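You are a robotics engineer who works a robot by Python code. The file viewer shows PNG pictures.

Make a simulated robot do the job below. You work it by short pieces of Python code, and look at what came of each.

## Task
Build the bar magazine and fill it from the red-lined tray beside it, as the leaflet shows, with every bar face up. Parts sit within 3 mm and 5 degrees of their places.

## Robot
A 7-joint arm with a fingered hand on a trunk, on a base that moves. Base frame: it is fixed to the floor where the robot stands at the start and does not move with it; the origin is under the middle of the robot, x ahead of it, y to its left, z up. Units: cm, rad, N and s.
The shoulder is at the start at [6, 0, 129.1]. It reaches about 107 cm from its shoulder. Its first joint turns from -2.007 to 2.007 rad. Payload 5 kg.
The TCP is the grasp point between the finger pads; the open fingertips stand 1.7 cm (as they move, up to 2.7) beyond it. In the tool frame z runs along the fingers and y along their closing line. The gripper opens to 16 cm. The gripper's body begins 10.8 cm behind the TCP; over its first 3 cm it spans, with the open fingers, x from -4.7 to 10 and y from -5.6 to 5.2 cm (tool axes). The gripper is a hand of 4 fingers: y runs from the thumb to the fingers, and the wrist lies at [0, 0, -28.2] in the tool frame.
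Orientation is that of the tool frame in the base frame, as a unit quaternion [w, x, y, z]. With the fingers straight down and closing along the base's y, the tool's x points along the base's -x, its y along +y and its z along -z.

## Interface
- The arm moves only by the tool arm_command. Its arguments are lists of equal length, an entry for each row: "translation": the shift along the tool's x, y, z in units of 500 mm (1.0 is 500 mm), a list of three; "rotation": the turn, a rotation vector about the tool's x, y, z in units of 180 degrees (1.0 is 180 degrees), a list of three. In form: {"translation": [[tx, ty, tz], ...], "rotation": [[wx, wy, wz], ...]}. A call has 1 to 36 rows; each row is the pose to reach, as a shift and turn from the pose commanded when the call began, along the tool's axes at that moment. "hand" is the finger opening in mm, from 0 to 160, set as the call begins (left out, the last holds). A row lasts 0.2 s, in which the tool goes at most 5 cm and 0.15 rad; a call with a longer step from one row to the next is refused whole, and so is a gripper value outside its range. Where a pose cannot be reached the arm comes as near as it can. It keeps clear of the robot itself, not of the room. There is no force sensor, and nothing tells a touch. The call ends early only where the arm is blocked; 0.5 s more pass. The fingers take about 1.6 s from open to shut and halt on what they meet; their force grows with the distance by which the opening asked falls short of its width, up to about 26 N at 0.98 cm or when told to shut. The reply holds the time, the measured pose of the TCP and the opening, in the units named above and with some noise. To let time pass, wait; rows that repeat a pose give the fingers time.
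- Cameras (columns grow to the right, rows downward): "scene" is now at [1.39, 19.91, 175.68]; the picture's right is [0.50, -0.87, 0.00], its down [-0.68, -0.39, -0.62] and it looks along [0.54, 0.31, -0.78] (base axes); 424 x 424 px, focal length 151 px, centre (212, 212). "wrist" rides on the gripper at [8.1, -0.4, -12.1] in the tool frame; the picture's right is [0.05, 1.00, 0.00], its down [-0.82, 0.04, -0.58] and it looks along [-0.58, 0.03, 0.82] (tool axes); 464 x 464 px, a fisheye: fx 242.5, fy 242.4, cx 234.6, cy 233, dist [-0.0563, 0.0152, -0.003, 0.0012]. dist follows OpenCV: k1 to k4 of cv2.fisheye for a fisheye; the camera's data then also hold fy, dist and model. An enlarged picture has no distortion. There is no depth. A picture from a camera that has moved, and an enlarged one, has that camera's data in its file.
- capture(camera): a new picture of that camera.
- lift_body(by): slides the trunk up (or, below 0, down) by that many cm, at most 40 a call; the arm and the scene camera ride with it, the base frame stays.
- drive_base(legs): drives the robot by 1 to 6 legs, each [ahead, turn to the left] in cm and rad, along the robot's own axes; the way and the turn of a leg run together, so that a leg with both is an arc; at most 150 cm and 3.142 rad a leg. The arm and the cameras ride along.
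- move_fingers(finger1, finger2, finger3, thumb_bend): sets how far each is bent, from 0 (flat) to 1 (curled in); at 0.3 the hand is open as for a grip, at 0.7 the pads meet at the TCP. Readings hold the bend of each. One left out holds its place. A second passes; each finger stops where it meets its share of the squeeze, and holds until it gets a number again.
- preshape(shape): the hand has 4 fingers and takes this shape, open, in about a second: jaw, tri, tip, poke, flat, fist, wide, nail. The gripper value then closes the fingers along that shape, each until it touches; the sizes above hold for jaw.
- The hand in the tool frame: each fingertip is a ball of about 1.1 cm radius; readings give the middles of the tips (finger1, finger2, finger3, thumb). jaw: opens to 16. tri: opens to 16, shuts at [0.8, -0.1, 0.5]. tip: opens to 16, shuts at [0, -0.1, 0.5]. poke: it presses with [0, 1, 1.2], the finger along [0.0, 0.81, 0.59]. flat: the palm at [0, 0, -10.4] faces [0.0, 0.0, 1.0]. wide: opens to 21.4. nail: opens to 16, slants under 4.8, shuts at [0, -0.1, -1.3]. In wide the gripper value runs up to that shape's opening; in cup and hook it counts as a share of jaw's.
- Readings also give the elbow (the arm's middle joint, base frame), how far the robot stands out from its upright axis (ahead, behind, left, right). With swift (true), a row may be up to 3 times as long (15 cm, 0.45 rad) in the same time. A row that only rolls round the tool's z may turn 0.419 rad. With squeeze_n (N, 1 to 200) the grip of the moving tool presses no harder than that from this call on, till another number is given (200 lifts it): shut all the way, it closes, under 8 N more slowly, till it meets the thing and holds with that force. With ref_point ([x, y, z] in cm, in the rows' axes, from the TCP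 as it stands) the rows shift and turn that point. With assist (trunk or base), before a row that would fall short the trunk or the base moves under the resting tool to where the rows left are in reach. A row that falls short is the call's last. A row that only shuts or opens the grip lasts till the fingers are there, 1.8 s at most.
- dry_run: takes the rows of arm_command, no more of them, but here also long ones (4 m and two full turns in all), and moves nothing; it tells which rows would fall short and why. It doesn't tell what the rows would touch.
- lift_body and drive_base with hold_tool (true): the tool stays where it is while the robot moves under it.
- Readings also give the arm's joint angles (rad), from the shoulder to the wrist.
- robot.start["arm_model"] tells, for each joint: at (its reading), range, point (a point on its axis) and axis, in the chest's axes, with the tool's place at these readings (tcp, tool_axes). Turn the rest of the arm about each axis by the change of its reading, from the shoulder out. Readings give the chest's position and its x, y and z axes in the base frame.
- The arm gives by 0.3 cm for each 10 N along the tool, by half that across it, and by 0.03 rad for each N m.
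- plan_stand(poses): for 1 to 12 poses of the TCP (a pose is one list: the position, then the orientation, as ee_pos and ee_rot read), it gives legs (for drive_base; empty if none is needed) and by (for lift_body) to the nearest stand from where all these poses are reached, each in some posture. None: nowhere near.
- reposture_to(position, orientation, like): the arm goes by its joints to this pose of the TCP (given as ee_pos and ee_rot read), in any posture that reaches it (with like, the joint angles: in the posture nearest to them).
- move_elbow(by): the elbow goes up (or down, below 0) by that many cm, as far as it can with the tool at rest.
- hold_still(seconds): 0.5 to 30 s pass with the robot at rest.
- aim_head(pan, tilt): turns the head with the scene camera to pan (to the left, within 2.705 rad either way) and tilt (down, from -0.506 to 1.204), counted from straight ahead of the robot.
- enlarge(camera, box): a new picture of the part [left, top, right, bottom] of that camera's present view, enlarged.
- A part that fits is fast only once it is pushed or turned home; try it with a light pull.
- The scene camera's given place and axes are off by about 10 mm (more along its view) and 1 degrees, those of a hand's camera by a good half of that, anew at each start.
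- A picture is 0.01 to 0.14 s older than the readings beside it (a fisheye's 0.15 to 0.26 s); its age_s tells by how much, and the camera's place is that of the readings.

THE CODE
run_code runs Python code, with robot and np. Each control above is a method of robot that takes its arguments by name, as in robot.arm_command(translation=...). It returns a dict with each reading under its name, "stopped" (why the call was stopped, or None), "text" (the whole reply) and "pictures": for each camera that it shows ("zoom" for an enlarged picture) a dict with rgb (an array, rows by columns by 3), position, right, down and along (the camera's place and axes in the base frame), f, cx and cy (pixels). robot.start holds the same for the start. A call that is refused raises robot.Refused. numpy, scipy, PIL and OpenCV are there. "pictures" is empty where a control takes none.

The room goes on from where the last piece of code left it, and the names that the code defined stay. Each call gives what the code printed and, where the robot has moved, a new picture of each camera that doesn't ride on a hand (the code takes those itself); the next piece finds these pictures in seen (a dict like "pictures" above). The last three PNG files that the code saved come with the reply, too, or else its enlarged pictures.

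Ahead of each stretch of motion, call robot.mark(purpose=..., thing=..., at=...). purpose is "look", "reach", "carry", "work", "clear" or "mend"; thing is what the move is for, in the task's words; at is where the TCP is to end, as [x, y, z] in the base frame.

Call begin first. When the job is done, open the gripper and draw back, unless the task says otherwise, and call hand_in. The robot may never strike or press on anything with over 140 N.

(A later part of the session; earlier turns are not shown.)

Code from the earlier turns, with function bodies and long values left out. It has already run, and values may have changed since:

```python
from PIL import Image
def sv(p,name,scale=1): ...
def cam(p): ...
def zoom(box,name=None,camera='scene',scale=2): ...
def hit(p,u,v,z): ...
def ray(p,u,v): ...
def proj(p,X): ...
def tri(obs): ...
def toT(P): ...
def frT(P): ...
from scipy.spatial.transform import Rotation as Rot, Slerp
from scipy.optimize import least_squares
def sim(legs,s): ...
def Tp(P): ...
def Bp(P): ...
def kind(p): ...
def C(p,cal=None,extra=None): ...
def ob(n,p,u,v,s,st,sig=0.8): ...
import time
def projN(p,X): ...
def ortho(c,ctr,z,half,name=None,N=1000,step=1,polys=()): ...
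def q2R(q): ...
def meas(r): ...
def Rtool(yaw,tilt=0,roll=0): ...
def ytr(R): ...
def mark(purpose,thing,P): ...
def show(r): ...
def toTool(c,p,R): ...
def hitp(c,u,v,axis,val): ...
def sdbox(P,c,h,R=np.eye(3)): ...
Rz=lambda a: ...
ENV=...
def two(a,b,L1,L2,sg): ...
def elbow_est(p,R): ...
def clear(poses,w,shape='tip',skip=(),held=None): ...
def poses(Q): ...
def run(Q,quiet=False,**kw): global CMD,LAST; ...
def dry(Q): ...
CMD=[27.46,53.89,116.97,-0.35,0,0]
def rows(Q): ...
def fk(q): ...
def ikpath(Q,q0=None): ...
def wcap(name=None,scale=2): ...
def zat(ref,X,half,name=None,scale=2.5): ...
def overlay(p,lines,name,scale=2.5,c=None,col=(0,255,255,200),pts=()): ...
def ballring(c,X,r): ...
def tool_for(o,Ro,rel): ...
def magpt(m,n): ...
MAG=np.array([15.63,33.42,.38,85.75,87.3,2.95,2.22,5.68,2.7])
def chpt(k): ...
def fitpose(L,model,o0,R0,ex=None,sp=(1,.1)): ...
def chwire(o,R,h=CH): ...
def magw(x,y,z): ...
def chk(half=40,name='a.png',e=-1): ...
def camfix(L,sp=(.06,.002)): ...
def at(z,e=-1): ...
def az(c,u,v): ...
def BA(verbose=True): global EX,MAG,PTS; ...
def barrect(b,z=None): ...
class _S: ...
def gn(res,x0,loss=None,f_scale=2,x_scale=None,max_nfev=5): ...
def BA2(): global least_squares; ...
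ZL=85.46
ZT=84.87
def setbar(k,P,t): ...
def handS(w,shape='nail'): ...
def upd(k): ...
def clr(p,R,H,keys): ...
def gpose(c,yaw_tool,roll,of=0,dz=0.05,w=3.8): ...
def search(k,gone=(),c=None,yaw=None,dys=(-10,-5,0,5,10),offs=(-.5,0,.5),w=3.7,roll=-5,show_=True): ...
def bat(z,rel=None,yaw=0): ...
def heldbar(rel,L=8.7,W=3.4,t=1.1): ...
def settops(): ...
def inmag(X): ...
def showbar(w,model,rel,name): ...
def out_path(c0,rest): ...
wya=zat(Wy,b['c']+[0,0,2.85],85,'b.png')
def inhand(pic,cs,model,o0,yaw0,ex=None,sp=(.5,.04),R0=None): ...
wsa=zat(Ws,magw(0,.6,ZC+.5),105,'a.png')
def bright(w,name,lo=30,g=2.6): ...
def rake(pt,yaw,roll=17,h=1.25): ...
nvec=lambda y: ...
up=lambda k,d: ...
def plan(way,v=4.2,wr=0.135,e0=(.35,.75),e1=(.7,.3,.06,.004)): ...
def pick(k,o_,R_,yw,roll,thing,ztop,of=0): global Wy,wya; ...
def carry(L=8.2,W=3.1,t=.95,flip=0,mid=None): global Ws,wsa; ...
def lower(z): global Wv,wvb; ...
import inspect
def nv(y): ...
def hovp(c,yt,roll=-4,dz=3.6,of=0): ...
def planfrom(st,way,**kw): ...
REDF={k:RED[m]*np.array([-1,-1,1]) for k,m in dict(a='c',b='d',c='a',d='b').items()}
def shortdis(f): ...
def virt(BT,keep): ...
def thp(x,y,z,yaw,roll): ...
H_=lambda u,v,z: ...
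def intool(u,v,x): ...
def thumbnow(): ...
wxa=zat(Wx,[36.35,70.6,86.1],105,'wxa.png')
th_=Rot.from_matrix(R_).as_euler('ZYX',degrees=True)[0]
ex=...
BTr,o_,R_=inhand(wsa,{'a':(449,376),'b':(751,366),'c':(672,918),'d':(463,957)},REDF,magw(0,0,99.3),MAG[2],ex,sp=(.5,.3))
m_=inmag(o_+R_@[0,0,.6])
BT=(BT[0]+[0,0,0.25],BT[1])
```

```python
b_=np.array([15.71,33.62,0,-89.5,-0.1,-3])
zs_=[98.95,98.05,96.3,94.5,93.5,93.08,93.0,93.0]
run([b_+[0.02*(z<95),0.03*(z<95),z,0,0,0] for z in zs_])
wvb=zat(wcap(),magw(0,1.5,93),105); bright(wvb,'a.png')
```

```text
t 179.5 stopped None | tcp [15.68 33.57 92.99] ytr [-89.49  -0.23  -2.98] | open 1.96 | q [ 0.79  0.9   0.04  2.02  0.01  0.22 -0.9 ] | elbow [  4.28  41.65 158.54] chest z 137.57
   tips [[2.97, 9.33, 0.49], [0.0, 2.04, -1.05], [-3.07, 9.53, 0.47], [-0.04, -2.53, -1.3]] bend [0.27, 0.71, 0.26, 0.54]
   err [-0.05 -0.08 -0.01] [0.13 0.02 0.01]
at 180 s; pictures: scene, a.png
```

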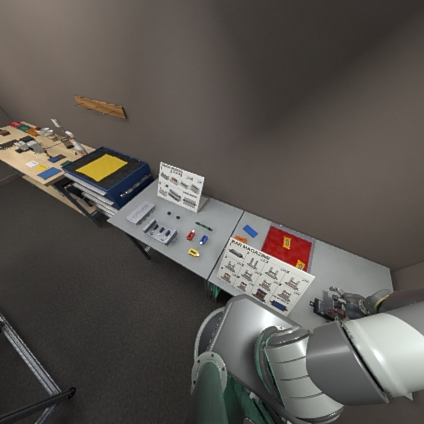

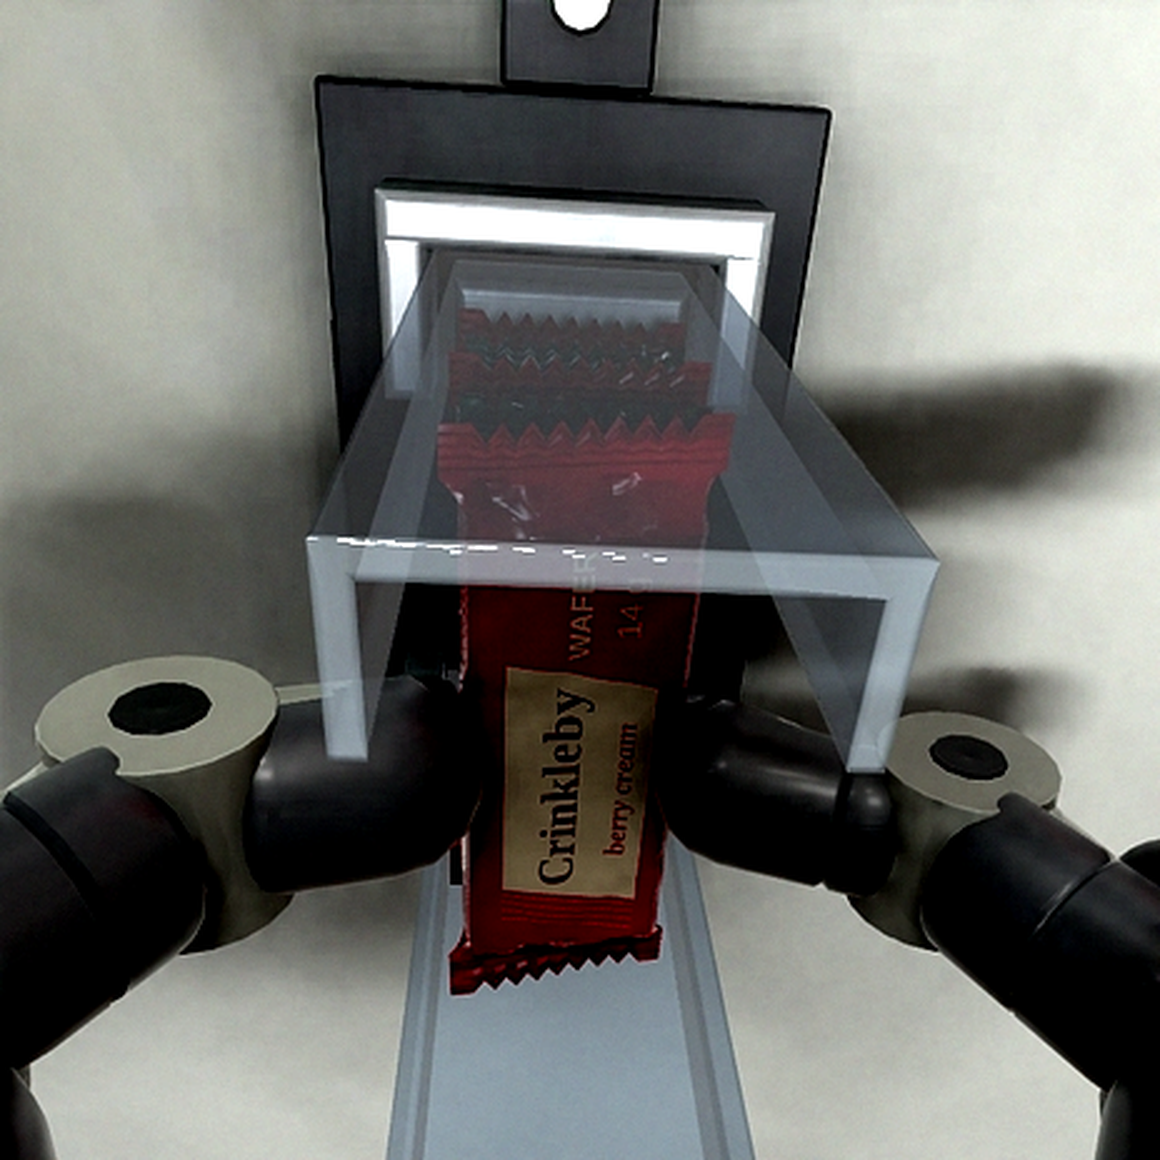

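```python
ex=camfix([(wvb,2.5,'oc_F_L',375,188),(wvb,2.5,'oc_B_L',775,212),(wvb,2.5,'LwF',305,536),(wvb,2.5,'LwB',939,560),(wvb,2.5,'LfF',330,758),(wvb,2.5,'LfB',883,772)])
BTr,o_,R_=inhand(wvb,{'a':(440,424),'b':(736,414),'c':(660,957),'d':(451,994)},REDF,magw(0,0,92.7),MAG[2],ex,sp=(.5,.3))
m_=inmag(o_+R_@[0,0,.6]); print(m_); assert np.abs(m_[:2]).max()<0.2
mark('clear','red bar',[CMD[0],CMD[1],101])
run([CMD],hand=41,squeeze_n=20)
wvc=zat(wcap(),magw(0,1.5,93),105); bright(wvc,'a.png')
zl=zoom('scene',[222,232,318,328],'zl.png') if len(inspect.signature(zoom).parameters)>=3 else None
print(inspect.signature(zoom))
```

```text
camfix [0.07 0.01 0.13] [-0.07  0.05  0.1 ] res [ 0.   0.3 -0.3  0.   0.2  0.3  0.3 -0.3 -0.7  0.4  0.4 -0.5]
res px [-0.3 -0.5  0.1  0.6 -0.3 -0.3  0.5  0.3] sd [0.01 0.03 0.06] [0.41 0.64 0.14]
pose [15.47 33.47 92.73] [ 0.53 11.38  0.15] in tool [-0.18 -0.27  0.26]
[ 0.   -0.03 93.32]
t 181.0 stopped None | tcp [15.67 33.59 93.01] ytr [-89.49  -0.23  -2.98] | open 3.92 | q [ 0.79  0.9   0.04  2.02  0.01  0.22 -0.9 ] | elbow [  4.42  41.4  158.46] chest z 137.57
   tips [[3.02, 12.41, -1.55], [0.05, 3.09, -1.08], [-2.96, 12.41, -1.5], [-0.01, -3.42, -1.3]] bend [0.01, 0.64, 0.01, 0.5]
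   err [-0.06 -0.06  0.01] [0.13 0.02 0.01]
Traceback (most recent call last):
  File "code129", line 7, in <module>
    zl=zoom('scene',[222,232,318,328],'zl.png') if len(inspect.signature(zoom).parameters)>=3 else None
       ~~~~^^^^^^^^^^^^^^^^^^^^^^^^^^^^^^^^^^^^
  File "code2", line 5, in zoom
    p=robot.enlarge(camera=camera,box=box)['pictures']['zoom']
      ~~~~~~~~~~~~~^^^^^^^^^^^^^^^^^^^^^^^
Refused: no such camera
at 181 s; pictures: scene, a.png
```

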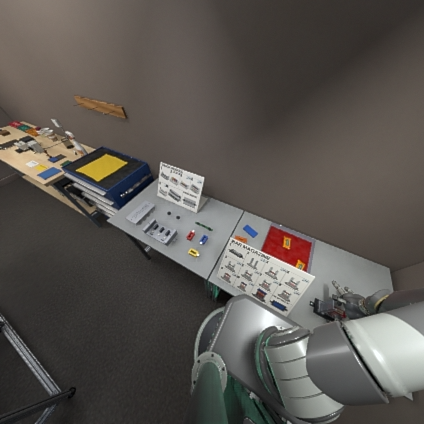

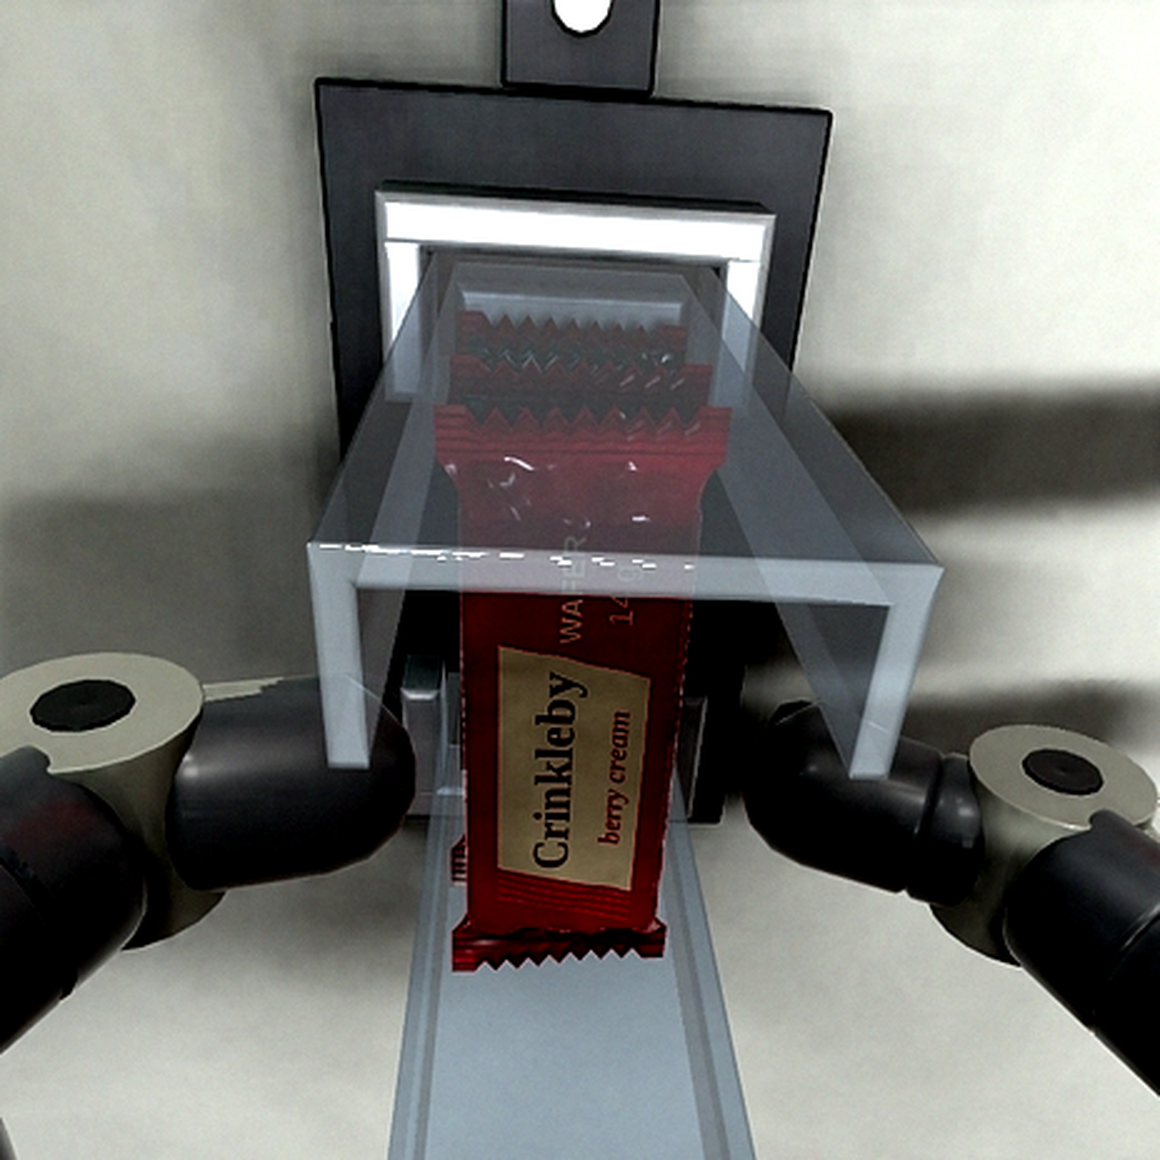

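```python
ex=camfix([(wvc,2.5,'oc_F_L',376,190),(wvc,2.5,'oc_B_L',776,214),(wvc,2.5,'LwF',306,543),(wvc,2.5,'LwB',944,568),(wvc,2.5,'LfF',331,767),(wvc,2.5,'LfB',887,779)])
_,o_,R_=inhand(wvc,{'a':(436,404),'b':(731,407),'c':(663,957),'d':(453,971)},REDF,magw(0,0,92.4),MAG[2],ex,sp=(.5,.3))
print(inmag(o_+R_@[0,0,.6]))
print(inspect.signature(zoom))
def zs(box,name):
    p=robot.enlarge(camera='scene',box=box)['pictures']['zoom']
    Image.fromarray(p['rgb']).resize((1160,1160),Image.LANCZOS).save(name); return p
zl=zs([214,232,318,336],'zl.png'); zl2=zs([245,270,300,325],'zl2.png'); zl3=zs([225,215,270,260],'zl3.png')
```

```text
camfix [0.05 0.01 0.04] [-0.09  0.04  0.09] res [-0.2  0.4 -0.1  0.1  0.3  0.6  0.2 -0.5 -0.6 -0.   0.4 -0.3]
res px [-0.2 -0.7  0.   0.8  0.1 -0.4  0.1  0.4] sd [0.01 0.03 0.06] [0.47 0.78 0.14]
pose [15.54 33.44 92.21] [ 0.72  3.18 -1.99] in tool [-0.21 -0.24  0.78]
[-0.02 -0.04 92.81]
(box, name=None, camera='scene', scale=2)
at 181 s; pictures: zl.png, zl2.png, zl3.png
```

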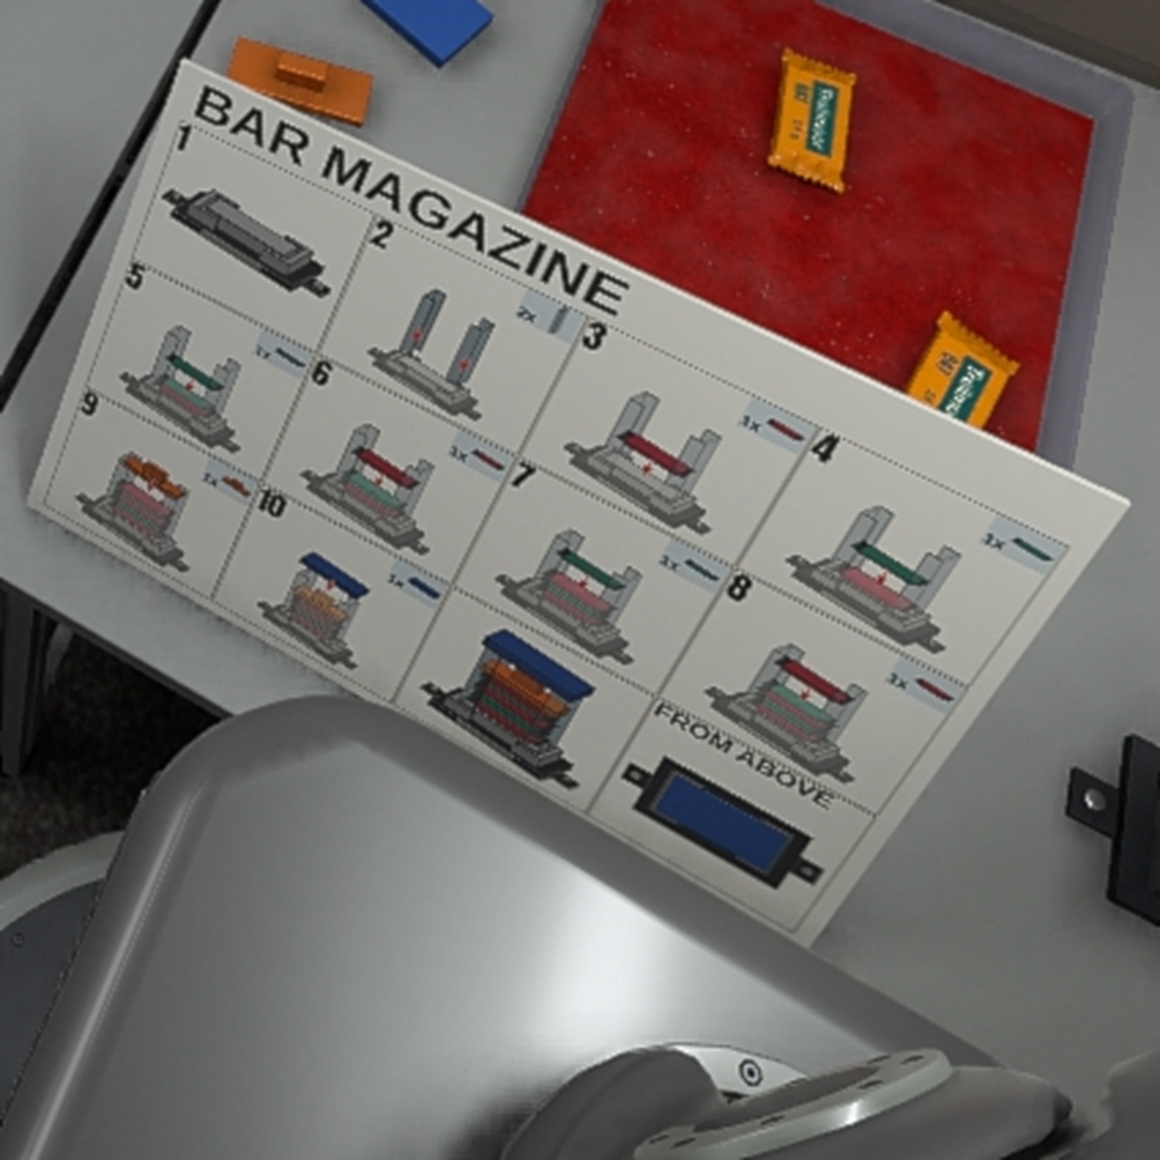

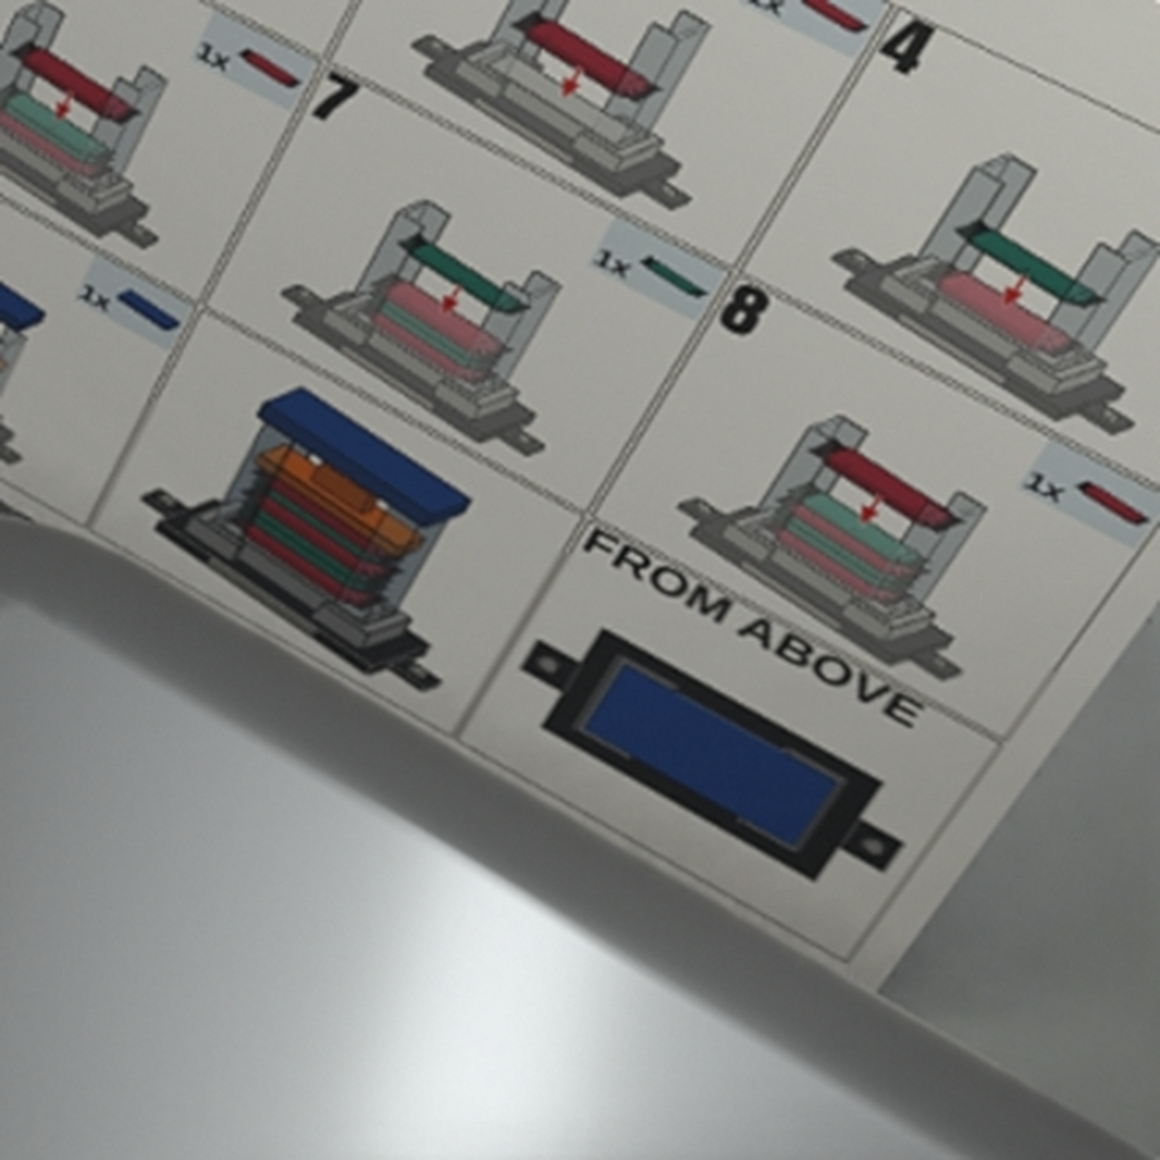

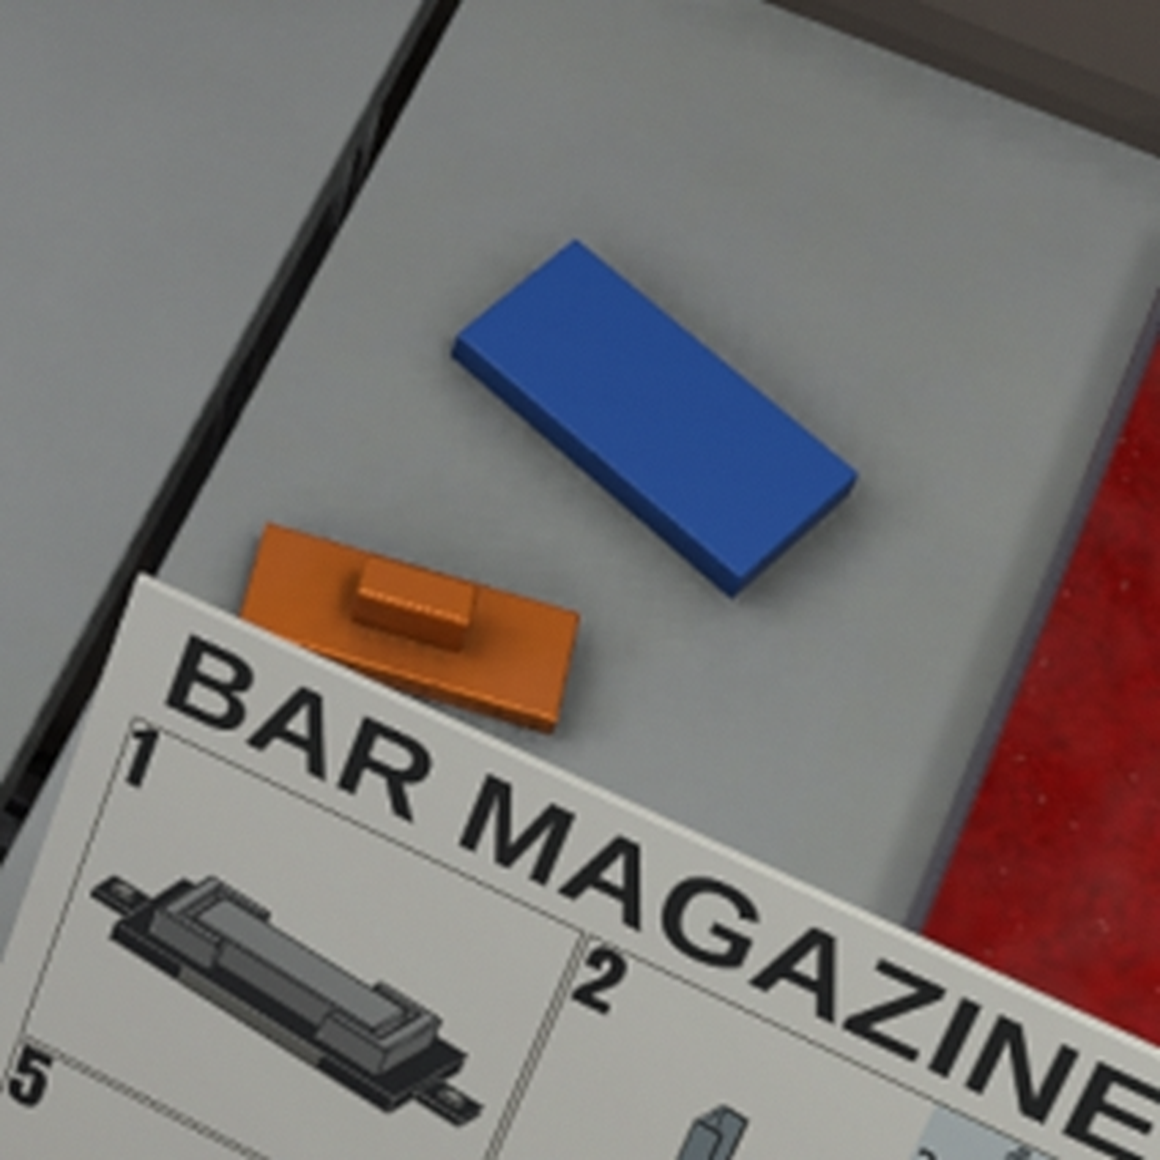

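```python
ENV['lid']=(np.array([43.46,88.14,85.48]),[2.62,5.33,0.61],Rz(-20.4))
ENV['fol']=(np.array([33.63,91.68,85.29]),[1.77,4.5,0.42],Rz(10))
ENV['knob']=(np.array([33.63,91.68,86.6]),[0.6,1.55,0.87],Rz(10))
def tipp(c,zc,yaw,roll,mid=(0,-0.15,0.5)): return list(np.array([c[0],c[1],zc])-Rtool(yaw,0,roll)@np.array(mid))+[yaw,0,roll]
Hf=tipp([33.63,91.68],87.15+2.6,-80,-2.5); print(Hf)
c0=list(CMD)
Qa=plan([np.r_[c0[:2],96.5,c0[3:]],np.r_[c0[:2],101,c0[3:]],[21.5,35,104.5,-89,0,-2.5],[32,46,104,-87,0,-2.5],[34.5,66,101,-84,0,-2.5],[34,85,96.5,-80.8,0,-2.5],list(np.array(Hf)+[0,-0.6,2.6,0,0,0]),Hf],v=4.2)
print(len(Qa),clear(poses(Qa[:7]),16,shape='tip'),clear(poses(Qa[2:]),8,shape='tip'),clear(poses(Qa[5:]),2.8,shape='tip'))
print(np.round(Qa,1)); dry(Qa)
```

```text
[np.float64(33.75610220970752), np.float64(91.7022352218984), np.float64(90.25606701889573), -80, 0, -2.5]
24 {'ch1': (4.4, 0, 48), 'ch2': (4.1, 5, 59)} {'table': (3.5, 20, 59), 'ch1': (3.7, 0, 59), 'ch2': (3.5, 0, 59), 'lid': (3.9, 20, 29), 'fol': (3.9, 21, 59), 'knob': (3.7, 20, 59)} {'table': (3.6, 17, 59), 'fol': (2.8, 18, 59), 'knob': (1.7, 17, 59)}
[[ 15.7  33.6  94.4 -89.5  -0.1  -3. ]
 [ 15.7  33.6  97.4 -89.5  -0.1  -3. ]
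 [ 15.8  33.7 101.4 -89.5  -0.1  -3. ]
 [ 18.9  34.3 103.8 -89.3  -0.   -2.7]
 [ 22.6  35.5 104.5 -88.9   0.   -2.5]
 [ 25.9  37.7 104.4 -88.4   0.   -2.5]
 [ 28.8  40.5 104.3 -87.9   0.   -2.5]
 [ 31.1  43.8 104.1 -87.4   0.   -2.5]
 [ 32.4  47.5 103.9 -86.8   0.   -2.5]
 [ 33.2  51.4 103.4 -86.2   0.   -2.5]
 [ 33.8  55.4 102.9 -85.6   0.   -2.5]
 [ 34.2  59.3 102.2 -85.    0.   -2.5]
 [ 34.4  63.2 101.5 -84.4   0.   -2.5]
 [ 34.5  67.2 100.8 -83.8   0.   -2.5]
 [ 34.4  71.1 100.1 -83.1   0.   -2.5]
 [ 34.3  75.   99.3 -82.5   0.   -2.5]
 [ 34.2  78.9  98.4 -81.8   0.   -2.5]
 [ 34.1  82.8  97.3 -81.1   0.   -2.5]
 [ 33.9  86.6  95.9 -80.6   0.   -2.5]
 [ 33.8  90.1  94.  -80.1   0.   -2.5]
 [ 33.8  91.5  91.7 -80.    0.   -2.5]
 [ 33.8  91.7  90.5 -80.    0.   -2.5]
 [ 33.8  91.7  90.3 -80.    0.   -2.5]
 [ 33.8  91.7  90.3 -80.    0.   -2.5]]
every row is in reach
fingertips at the last pose, as now bent (base frame): [[90.1, 91.8, 92.3], [83.0, 85.1, 91.5], [92.7, 86.4, 92.3], [77.1, 82.2, 91.4]]
at 181 s; pictures: scene
```

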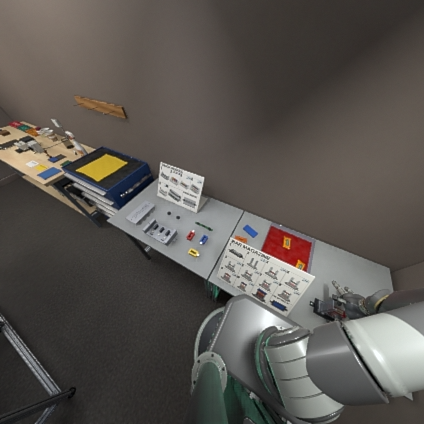

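```python
r=robot.preshape(shape='tip'); print(r['fingertips'],r['stopped'])
mark('reach','follower',Hf[:3])
run(Qa,hand=30)
Wx=wcap('wx.png'); wxa=zat(Wx,[33.63,92.2,86.3],105,'wxa.png'); wxb=zat(Wx,[43.46,88.14,86],95,'wxb.png')
```

```text
[[3.01, 12.4, -1.41], [-0.05, 8.7, 0.79], [-2.98, 12.5, -1.51], [-0.07, -9.01, 0.49]] None
t 186.8 stopped None | tcp [33.49 91.66 90.22] ytr [-79.87   0.07  -2.48] | open 3.01 | q [-0.55  1.1  -0.08  1.58  0.01  0.5   0.09] | elbow [ 12.78  83.16 152.01] chest z 137.57
   tips [[2.98, 12.55, -1.46], [0.04, 2.47, 0.57], [-2.98, 12.5, -1.51], [0.1, -2.86, 0.42]] bend [0.01, 0.63, 0.01, 0.62]
   err [-0.26 -0.04 -0.04] [-0.07  0.01  0.13]
at 187 s; pictures: scene, wx.png, wxa.png, wxb.png
```

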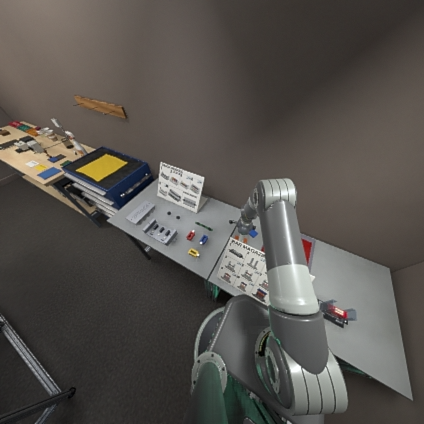

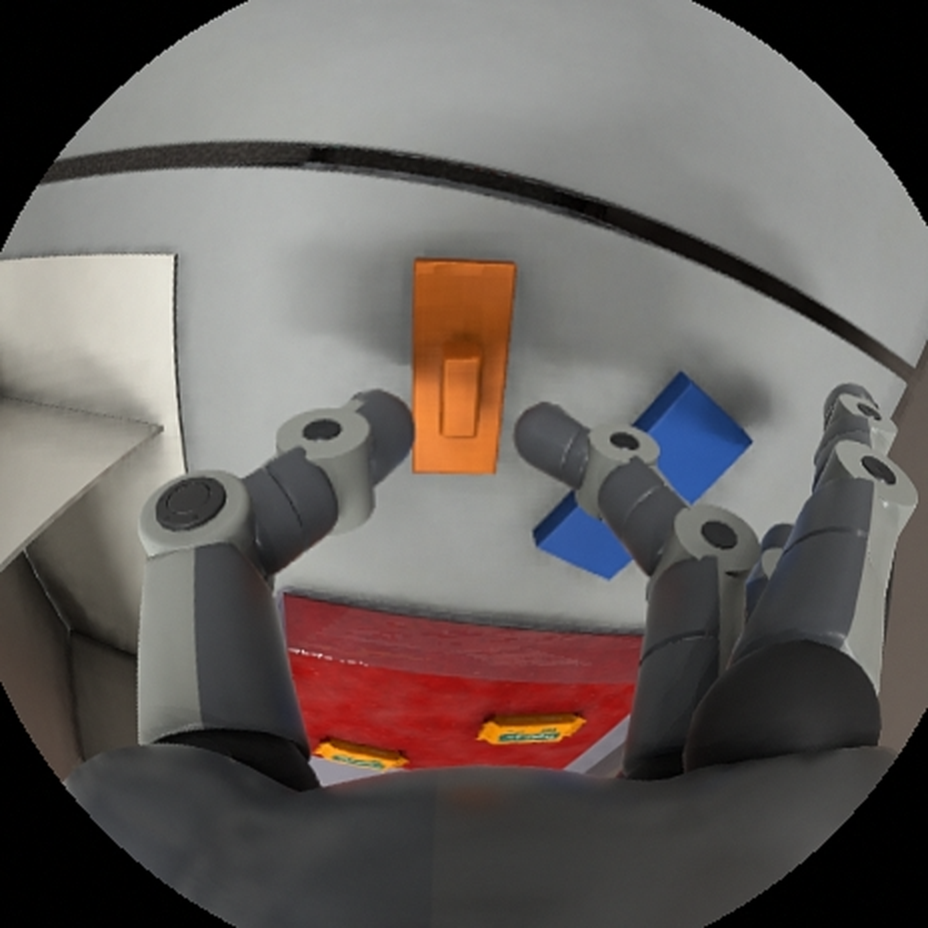

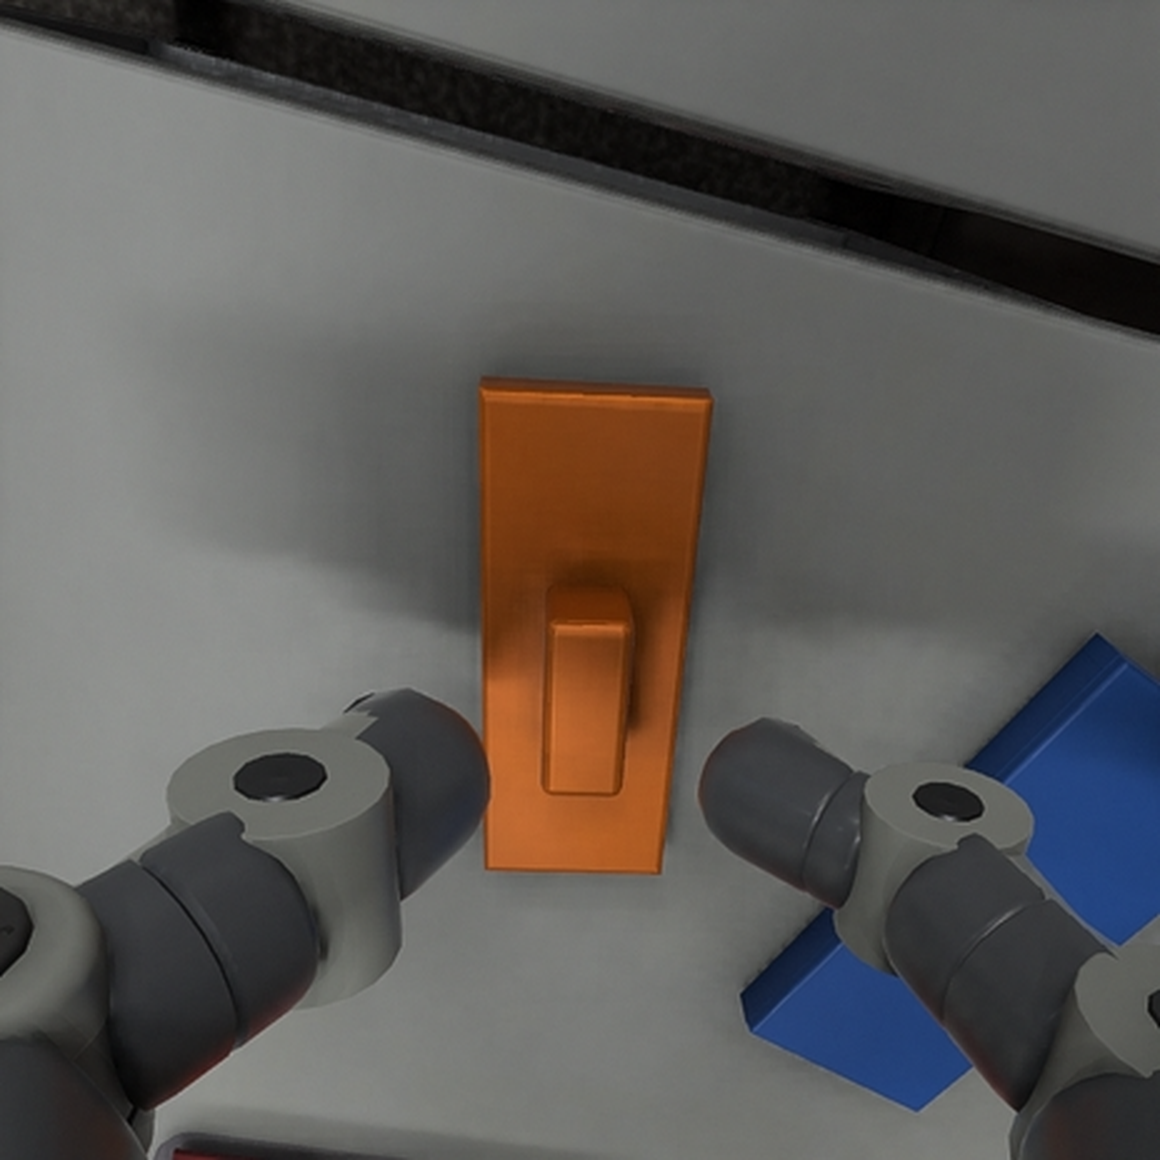

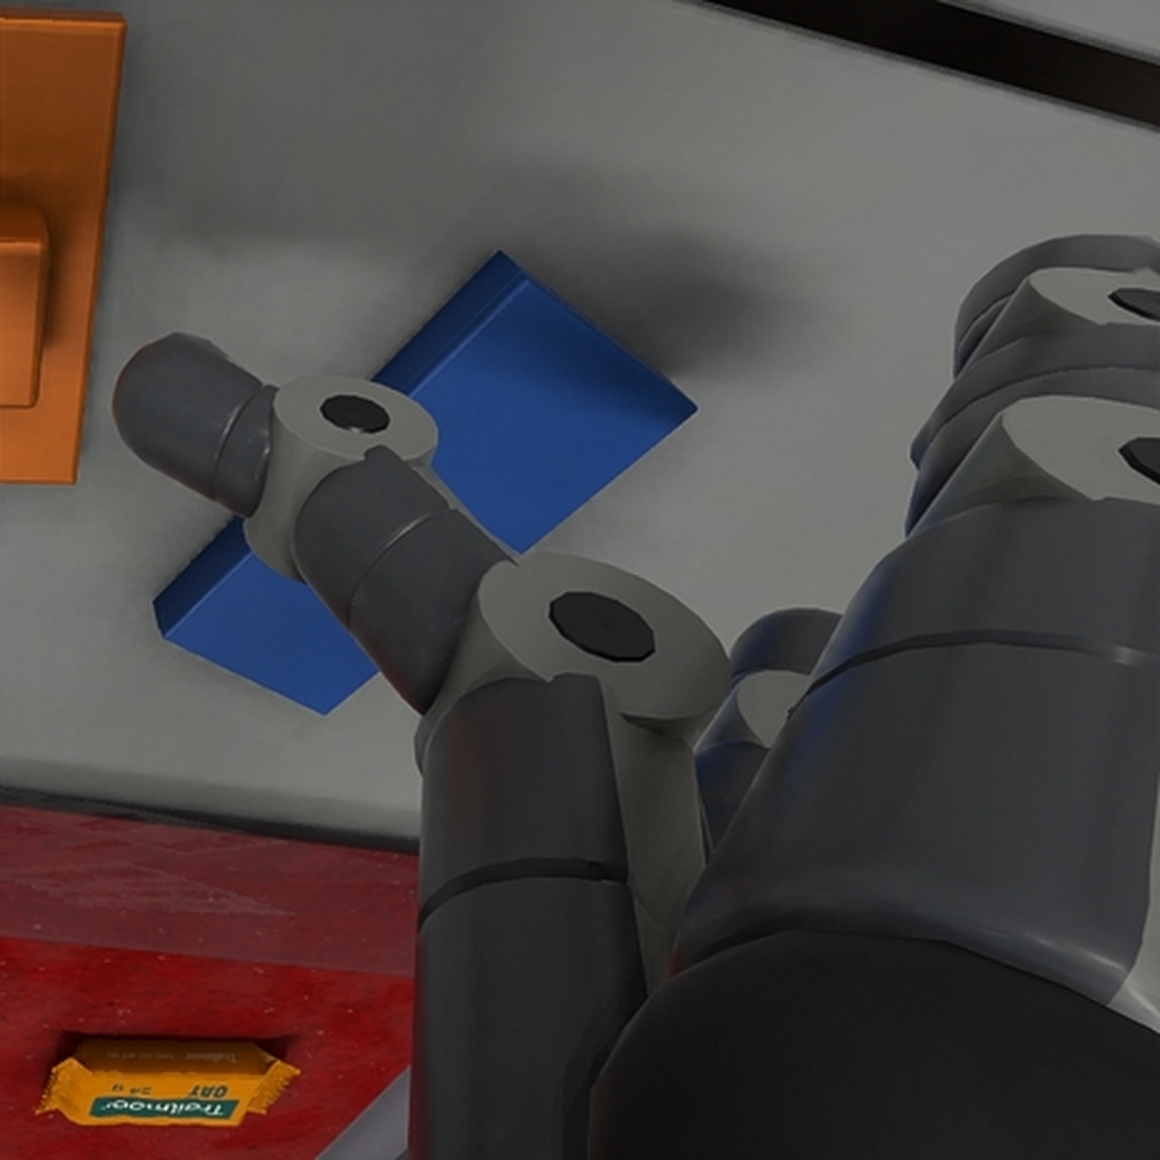

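```python
def pj(c,X):
    d=np.atleast_2d(X)-c['position']; return np.c_[c['cx']+c['f']*(d@c['right'])/(d@c['along']),c['cy']+c['f']*(d@c['down'])/(d@c['along'])]
c=C(wxa); X=hit(c,482/2.5,377/2.5,ZT); print(pj(c,X)*2.5)
obs=[((-1,1,0,0),(482,377)),((1,1,0,0),(710,389)),((-1,1,1,0),(480,390)),((1,1,1,0),(713,402)),((-1,-1,1,0),(485,870)),((1,-1,1,0),(662,874)),
     ((-1,1,0,1),(547,586)),((1,1,0,1),(628,590)),((-1,1,1,1),(548,621)),((1,1,1,1),(633,624)),((-1,-1,1,1),(546,794)),((1,-1,1,1),(621,796))]
def res(x):
    cx,cy,yw,W,L,t,w,l,h=x; o=[]
    for (sx,sy,sz,kn),uv in obs:
        p=[sx*w/2,sy*l/2,t+sz*h] if kn else [sx*W/2,sy*L/2,sz*t]
        o+=list(pj(c,np.array([cx,cy,ZT])+Rz(yw)@p)[0]*2.5-uv)
    return o
s=least_squares(res,[33.6,91.7,10,3.5,9,.85,1.2,3.1,1.75]); print(np.round(s.x,3),np.round(s.fun,1)); FO=s.x
c2=C(wxb)
obs2=[((-1,1,0),(499,251)),((-1,1,1),(524,276)),((1,1,1),(698,408)),((1,-1,1),(325,715)),((-1,-1,1),(163,637)),((-1,-1,0),(154,603))]
def res2(x):
    cx,cy,yw,W,L,t=x; o=[]
    for (sx,sy,sz),uv in obs2: o+=list(pj(c2,np.array([cx,cy,ZT])+Rz(yw)@[sx*W/2,sy*L/2,sz*t])[0]*2.5-uv)
    return o
s=least_squares(res2,[43.4,88.1,-20,5.2,10.6,1.2]); print(np.round(s.x,3),np.round(s.fun,1)); LI=s.x
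wxc=zat(Wx,[33.63,92.2,86.3],60,'wxc.png')
```

```text
[[482. 377.]]
[33.67 91.82 10.01  3.51  8.83  0.89  1.3   3.03  1.63] [ 0.4  0.9 -2.6  0.7 -1.1  0.1  1.7  0.4  0.2  2.   0.1  1.8  1.9 -2.7 -0.3 -3.5  0.6  1.7  1.   1.8 -2.  -1.6 -0.1 -1.5]
[ 43.38  88.22 -20.29   5.18  10.55   1.11] [-0.5  0.5  1.2  0.7 -0.2 -0.9  1.1 -0.3 -1.7 -0.2  0.1  0. ]
at 187 s; pictures: wxc.png
```

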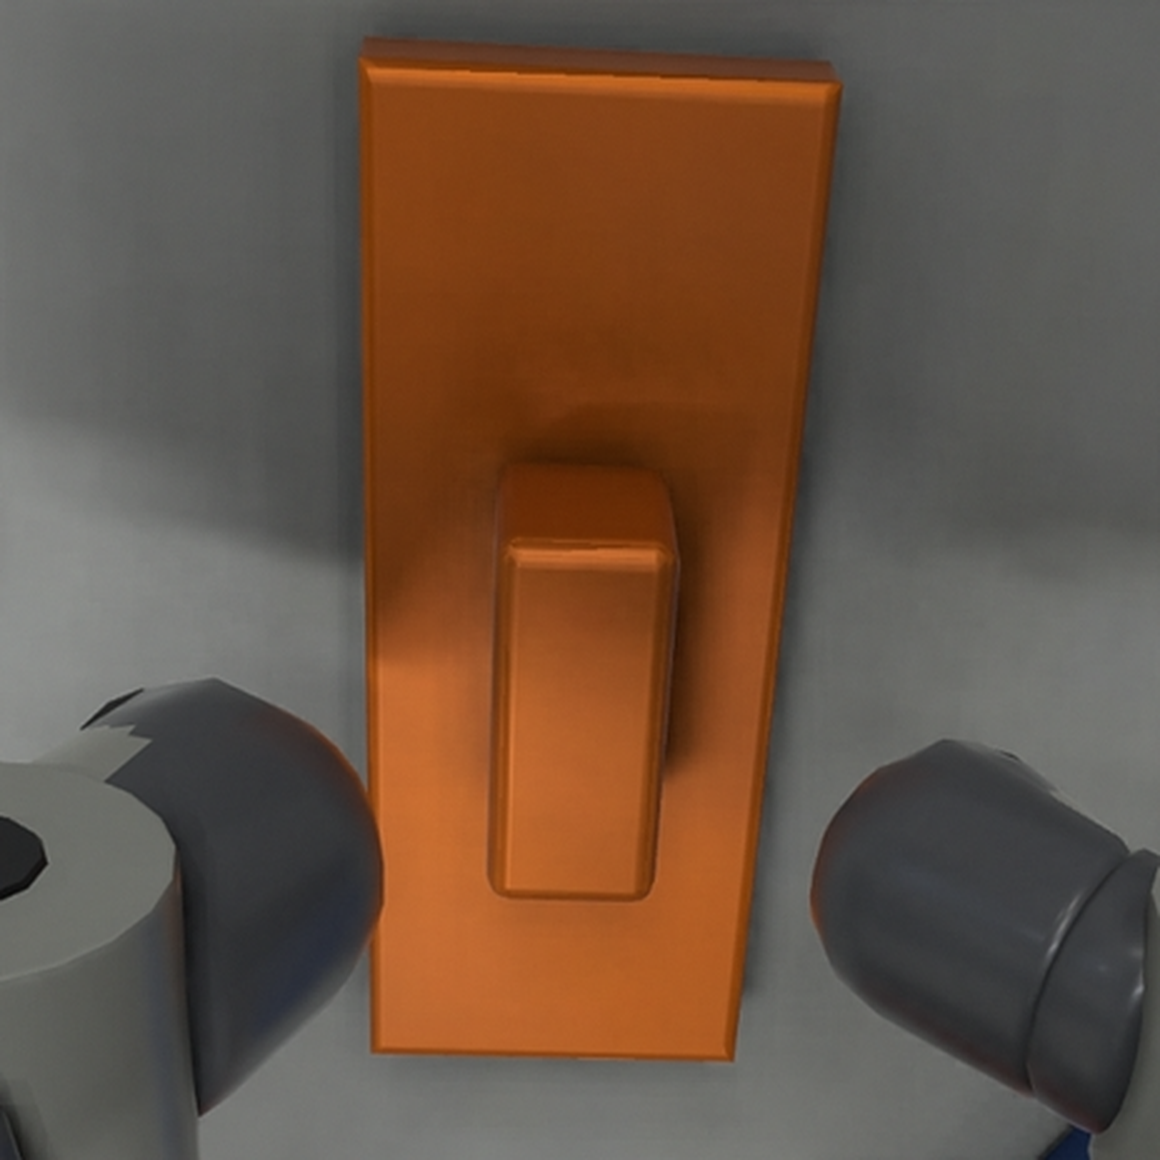

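```python
Gf=tipp([FO[0]+0.12,FO[1]],86.98,-80,-2.5,mid=(0.04,-0.12,0.5)); print(Gf)
run(plan([Gf],v=1.8,e0=(0.5,),e1=(0.55,0.15)))
run([CMD],hand=0,squeeze_n=12)
mark('carry','follower onto the bars',magw(0,0,96.2))
c0=np.array(CMD); run([c0+[0,0,d,0,0,0] for d in (0.6,1.5,2.4,2.9,2.95,2.95)])
Wy=wcap(); wya=zat(Wy,[FO[0],FO[1]+0.6,89.2],85,'a.png')
```

```text
[np.float64(33.89171662658338), np.float64(91.80018624113289), np.float64(87.48475843727478), -80, 0, -2.5]
t 188.0 stopped None | tcp [33.75 91.79 87.4 ] ytr [-79.87   0.07  -2.48] | open 3.01 | q [-0.55  1.16 -0.07  1.53  0.01  0.47  0.09] | elbow [ 13.21  83.45 149.19] chest z 137.57
   tips [[2.98, 12.55, -1.46], [0.04, 2.47, 0.57], [-2.98, 12.5, -1.51], [0.1, -2.86, 0.42]] bend [0.01, 0.63, 0.01, 0.62]
   err [-0.15 -0.01 -0.08] [-0.07  0.01  0.13]
t 189.1 stopped None | tcp [33.87 91.87 87.66] ytr [-79.77   0.04  -2.73] | open 1.7 | q [-0.55  1.16 -0.07  1.54  0.01  0.47  0.09] | elbow [ 13.64  83.38 149.46] chest z 137.57
   tips [[2.98, 12.55, -1.46], [-0.08, 1.62, 0.67], [-2.98, 12.5, -1.51], [0.1, -2.86, 0.42]] bend [0.01, 0.67, 0.01, 0.63]
   err [-0.02  0.07  0.18] [-0.   -0.24  0.23]
t 190.5 stopped None | tcp [33.79 91.87 90.5 ] ytr [-79.67   0.05  -2.73] | open 1.21 | q [-0.55  1.1  -0.08  1.57  0.    0.5   0.09] | elbow [ 13.09  83.16 151.6 ] chest z 137.56
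   tips [[3.04, 10.3, 0.1], [0.03, 0.82, 0.51], [-3.04, 10.28, 0.09], [0.05, -2.4, 0.48]] bend [0.2, 0.71, 0.2, 0.64]
   err [-0.1   0.07  0.07] [-0.   -0.24  0.33]
at 191 s; pictures: scene, a.png
```

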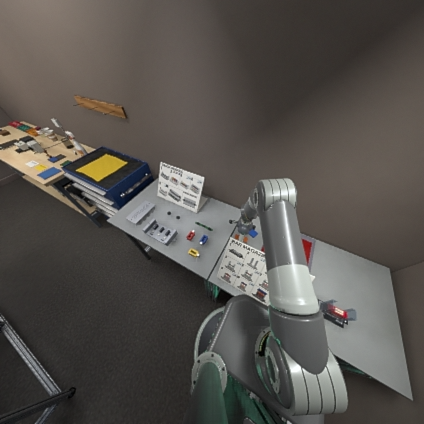

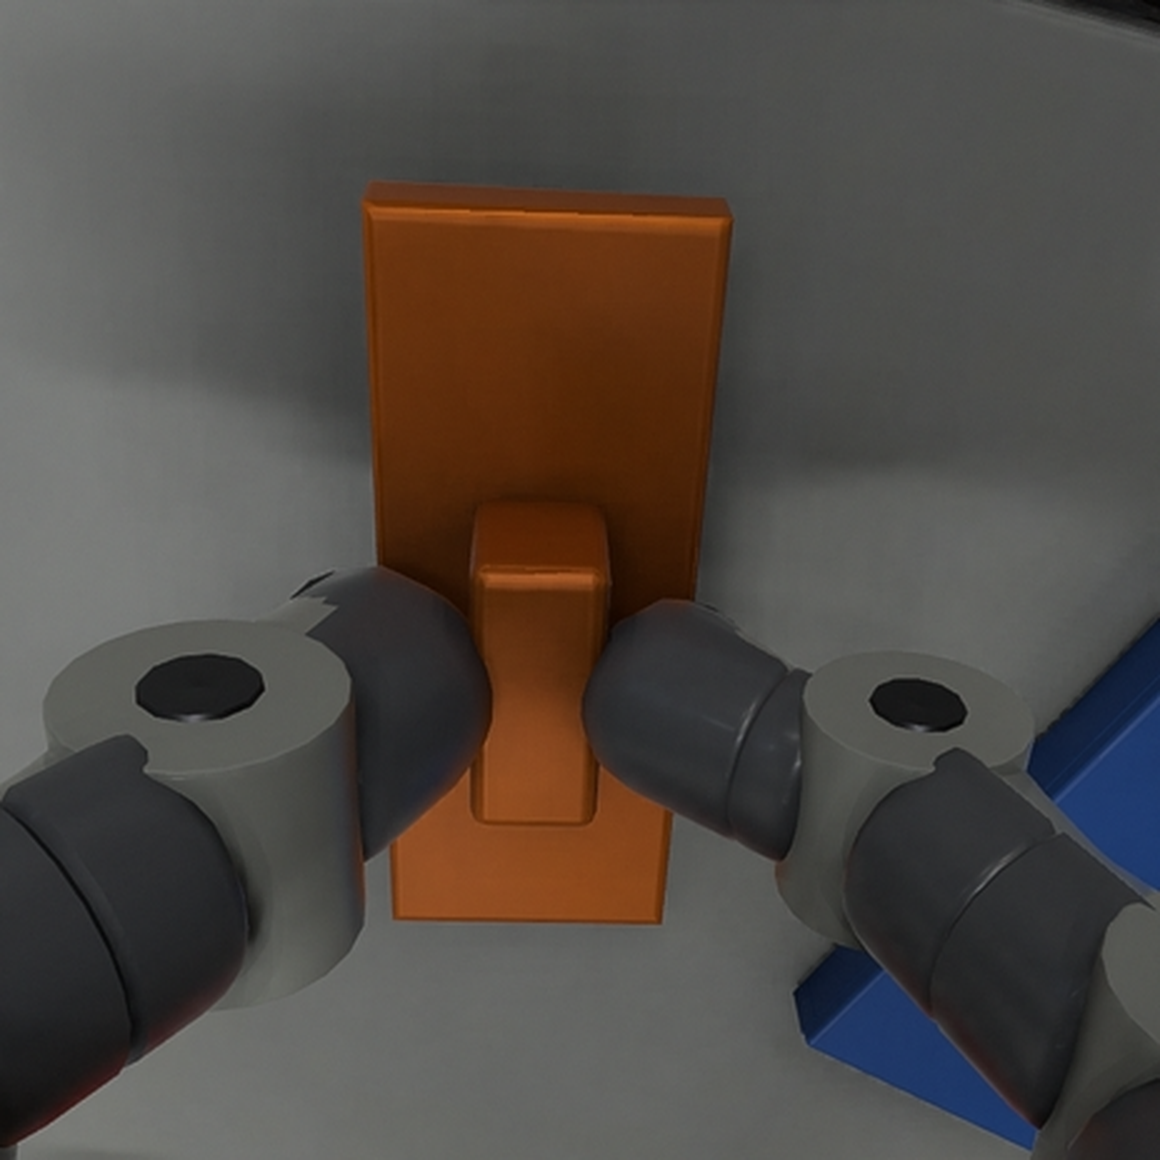

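```python
W_,L_,t_,w_,l_,h_=FO[3:]
FOL={'nb1':[-W_/2,L_/2,0],'nb2':[W_/2,L_/2,0],'a':[-W_/2,L_/2,t_],'b':[W_/2,L_/2,t_],'d':[-W_/2,-L_/2,t_],'c':[W_/2,-L_/2,t_],
 'k1':[-w_/2,l_/2,t_+h_],'k2':[w_/2,l_/2,t_+h_],'k4':[-w_/2,-l_/2,t_+h_],'k3':[w_/2,-l_/2,t_+h_]}
FOL={k:np.array(v) for k,v in FOL.items()}
BT,o_,R_=inhand(wya,{'nb1':(368,181),'nb2':(727,198),'a':(362,202),'b':(734,217),'d':(393,919),'c':(662,924),'k1':(472,568),'k2':(610,572),'k4':(472,823),'k3':(597,826)},FOL,np.array([33.4,91.8,87.5]),10,None,sp=(1,.3))
print(BT, 'knob top in tool', BT[0]+BT[1]@[0,0,t_+h_])
time.sleep(1.0)
wyb=zat(wcap(),[FO[0],FO[1]+0.6,89.2],85); print(np.abs(wyb['rgb'].astype(float)-wya['rgb']).mean(),wya['cx'],wyb['cx'],wya['cy'],wyb['cy'])
zs_=zat(robot.capture(camera='scene')['pictures']['scene'],[33.6,91.7,89],14,'zs.png')
wyc=zat(wcap(),[FO[0]-0.3,FO[1],90],35); bright(wyc,'wyc.png')
```

```text
res px [ 0.5 -0.9 -0.6 -0.6 -0.8  0.1  0.6  1.4 -0.1  0.9  0.5  0.4  0.7  0.4 -0.4  0.5  0.8 -1.  -1.3 -1.3] sd [0.01 0.01 0.03] [0.23 0.31 0.11]
pose [33.29 91.79 87.4 ] [9.96 0.28 0.72] in tool [ 0.1  -0.73  3.01]
(array([ 0.1 , -0.73,  3.01]), array([[-0.  ,  1.  , -0.01],
       [ 1.  ,  0.  ,  0.05],
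       [ 0.05, -0.01, -1.  ]])) knob top in tool [ 0.07 -0.61  0.48]
22.6917236424891 245.8 245.8 317.2 317.2
at 191 s; pictures: zs.png, wyc.png
```

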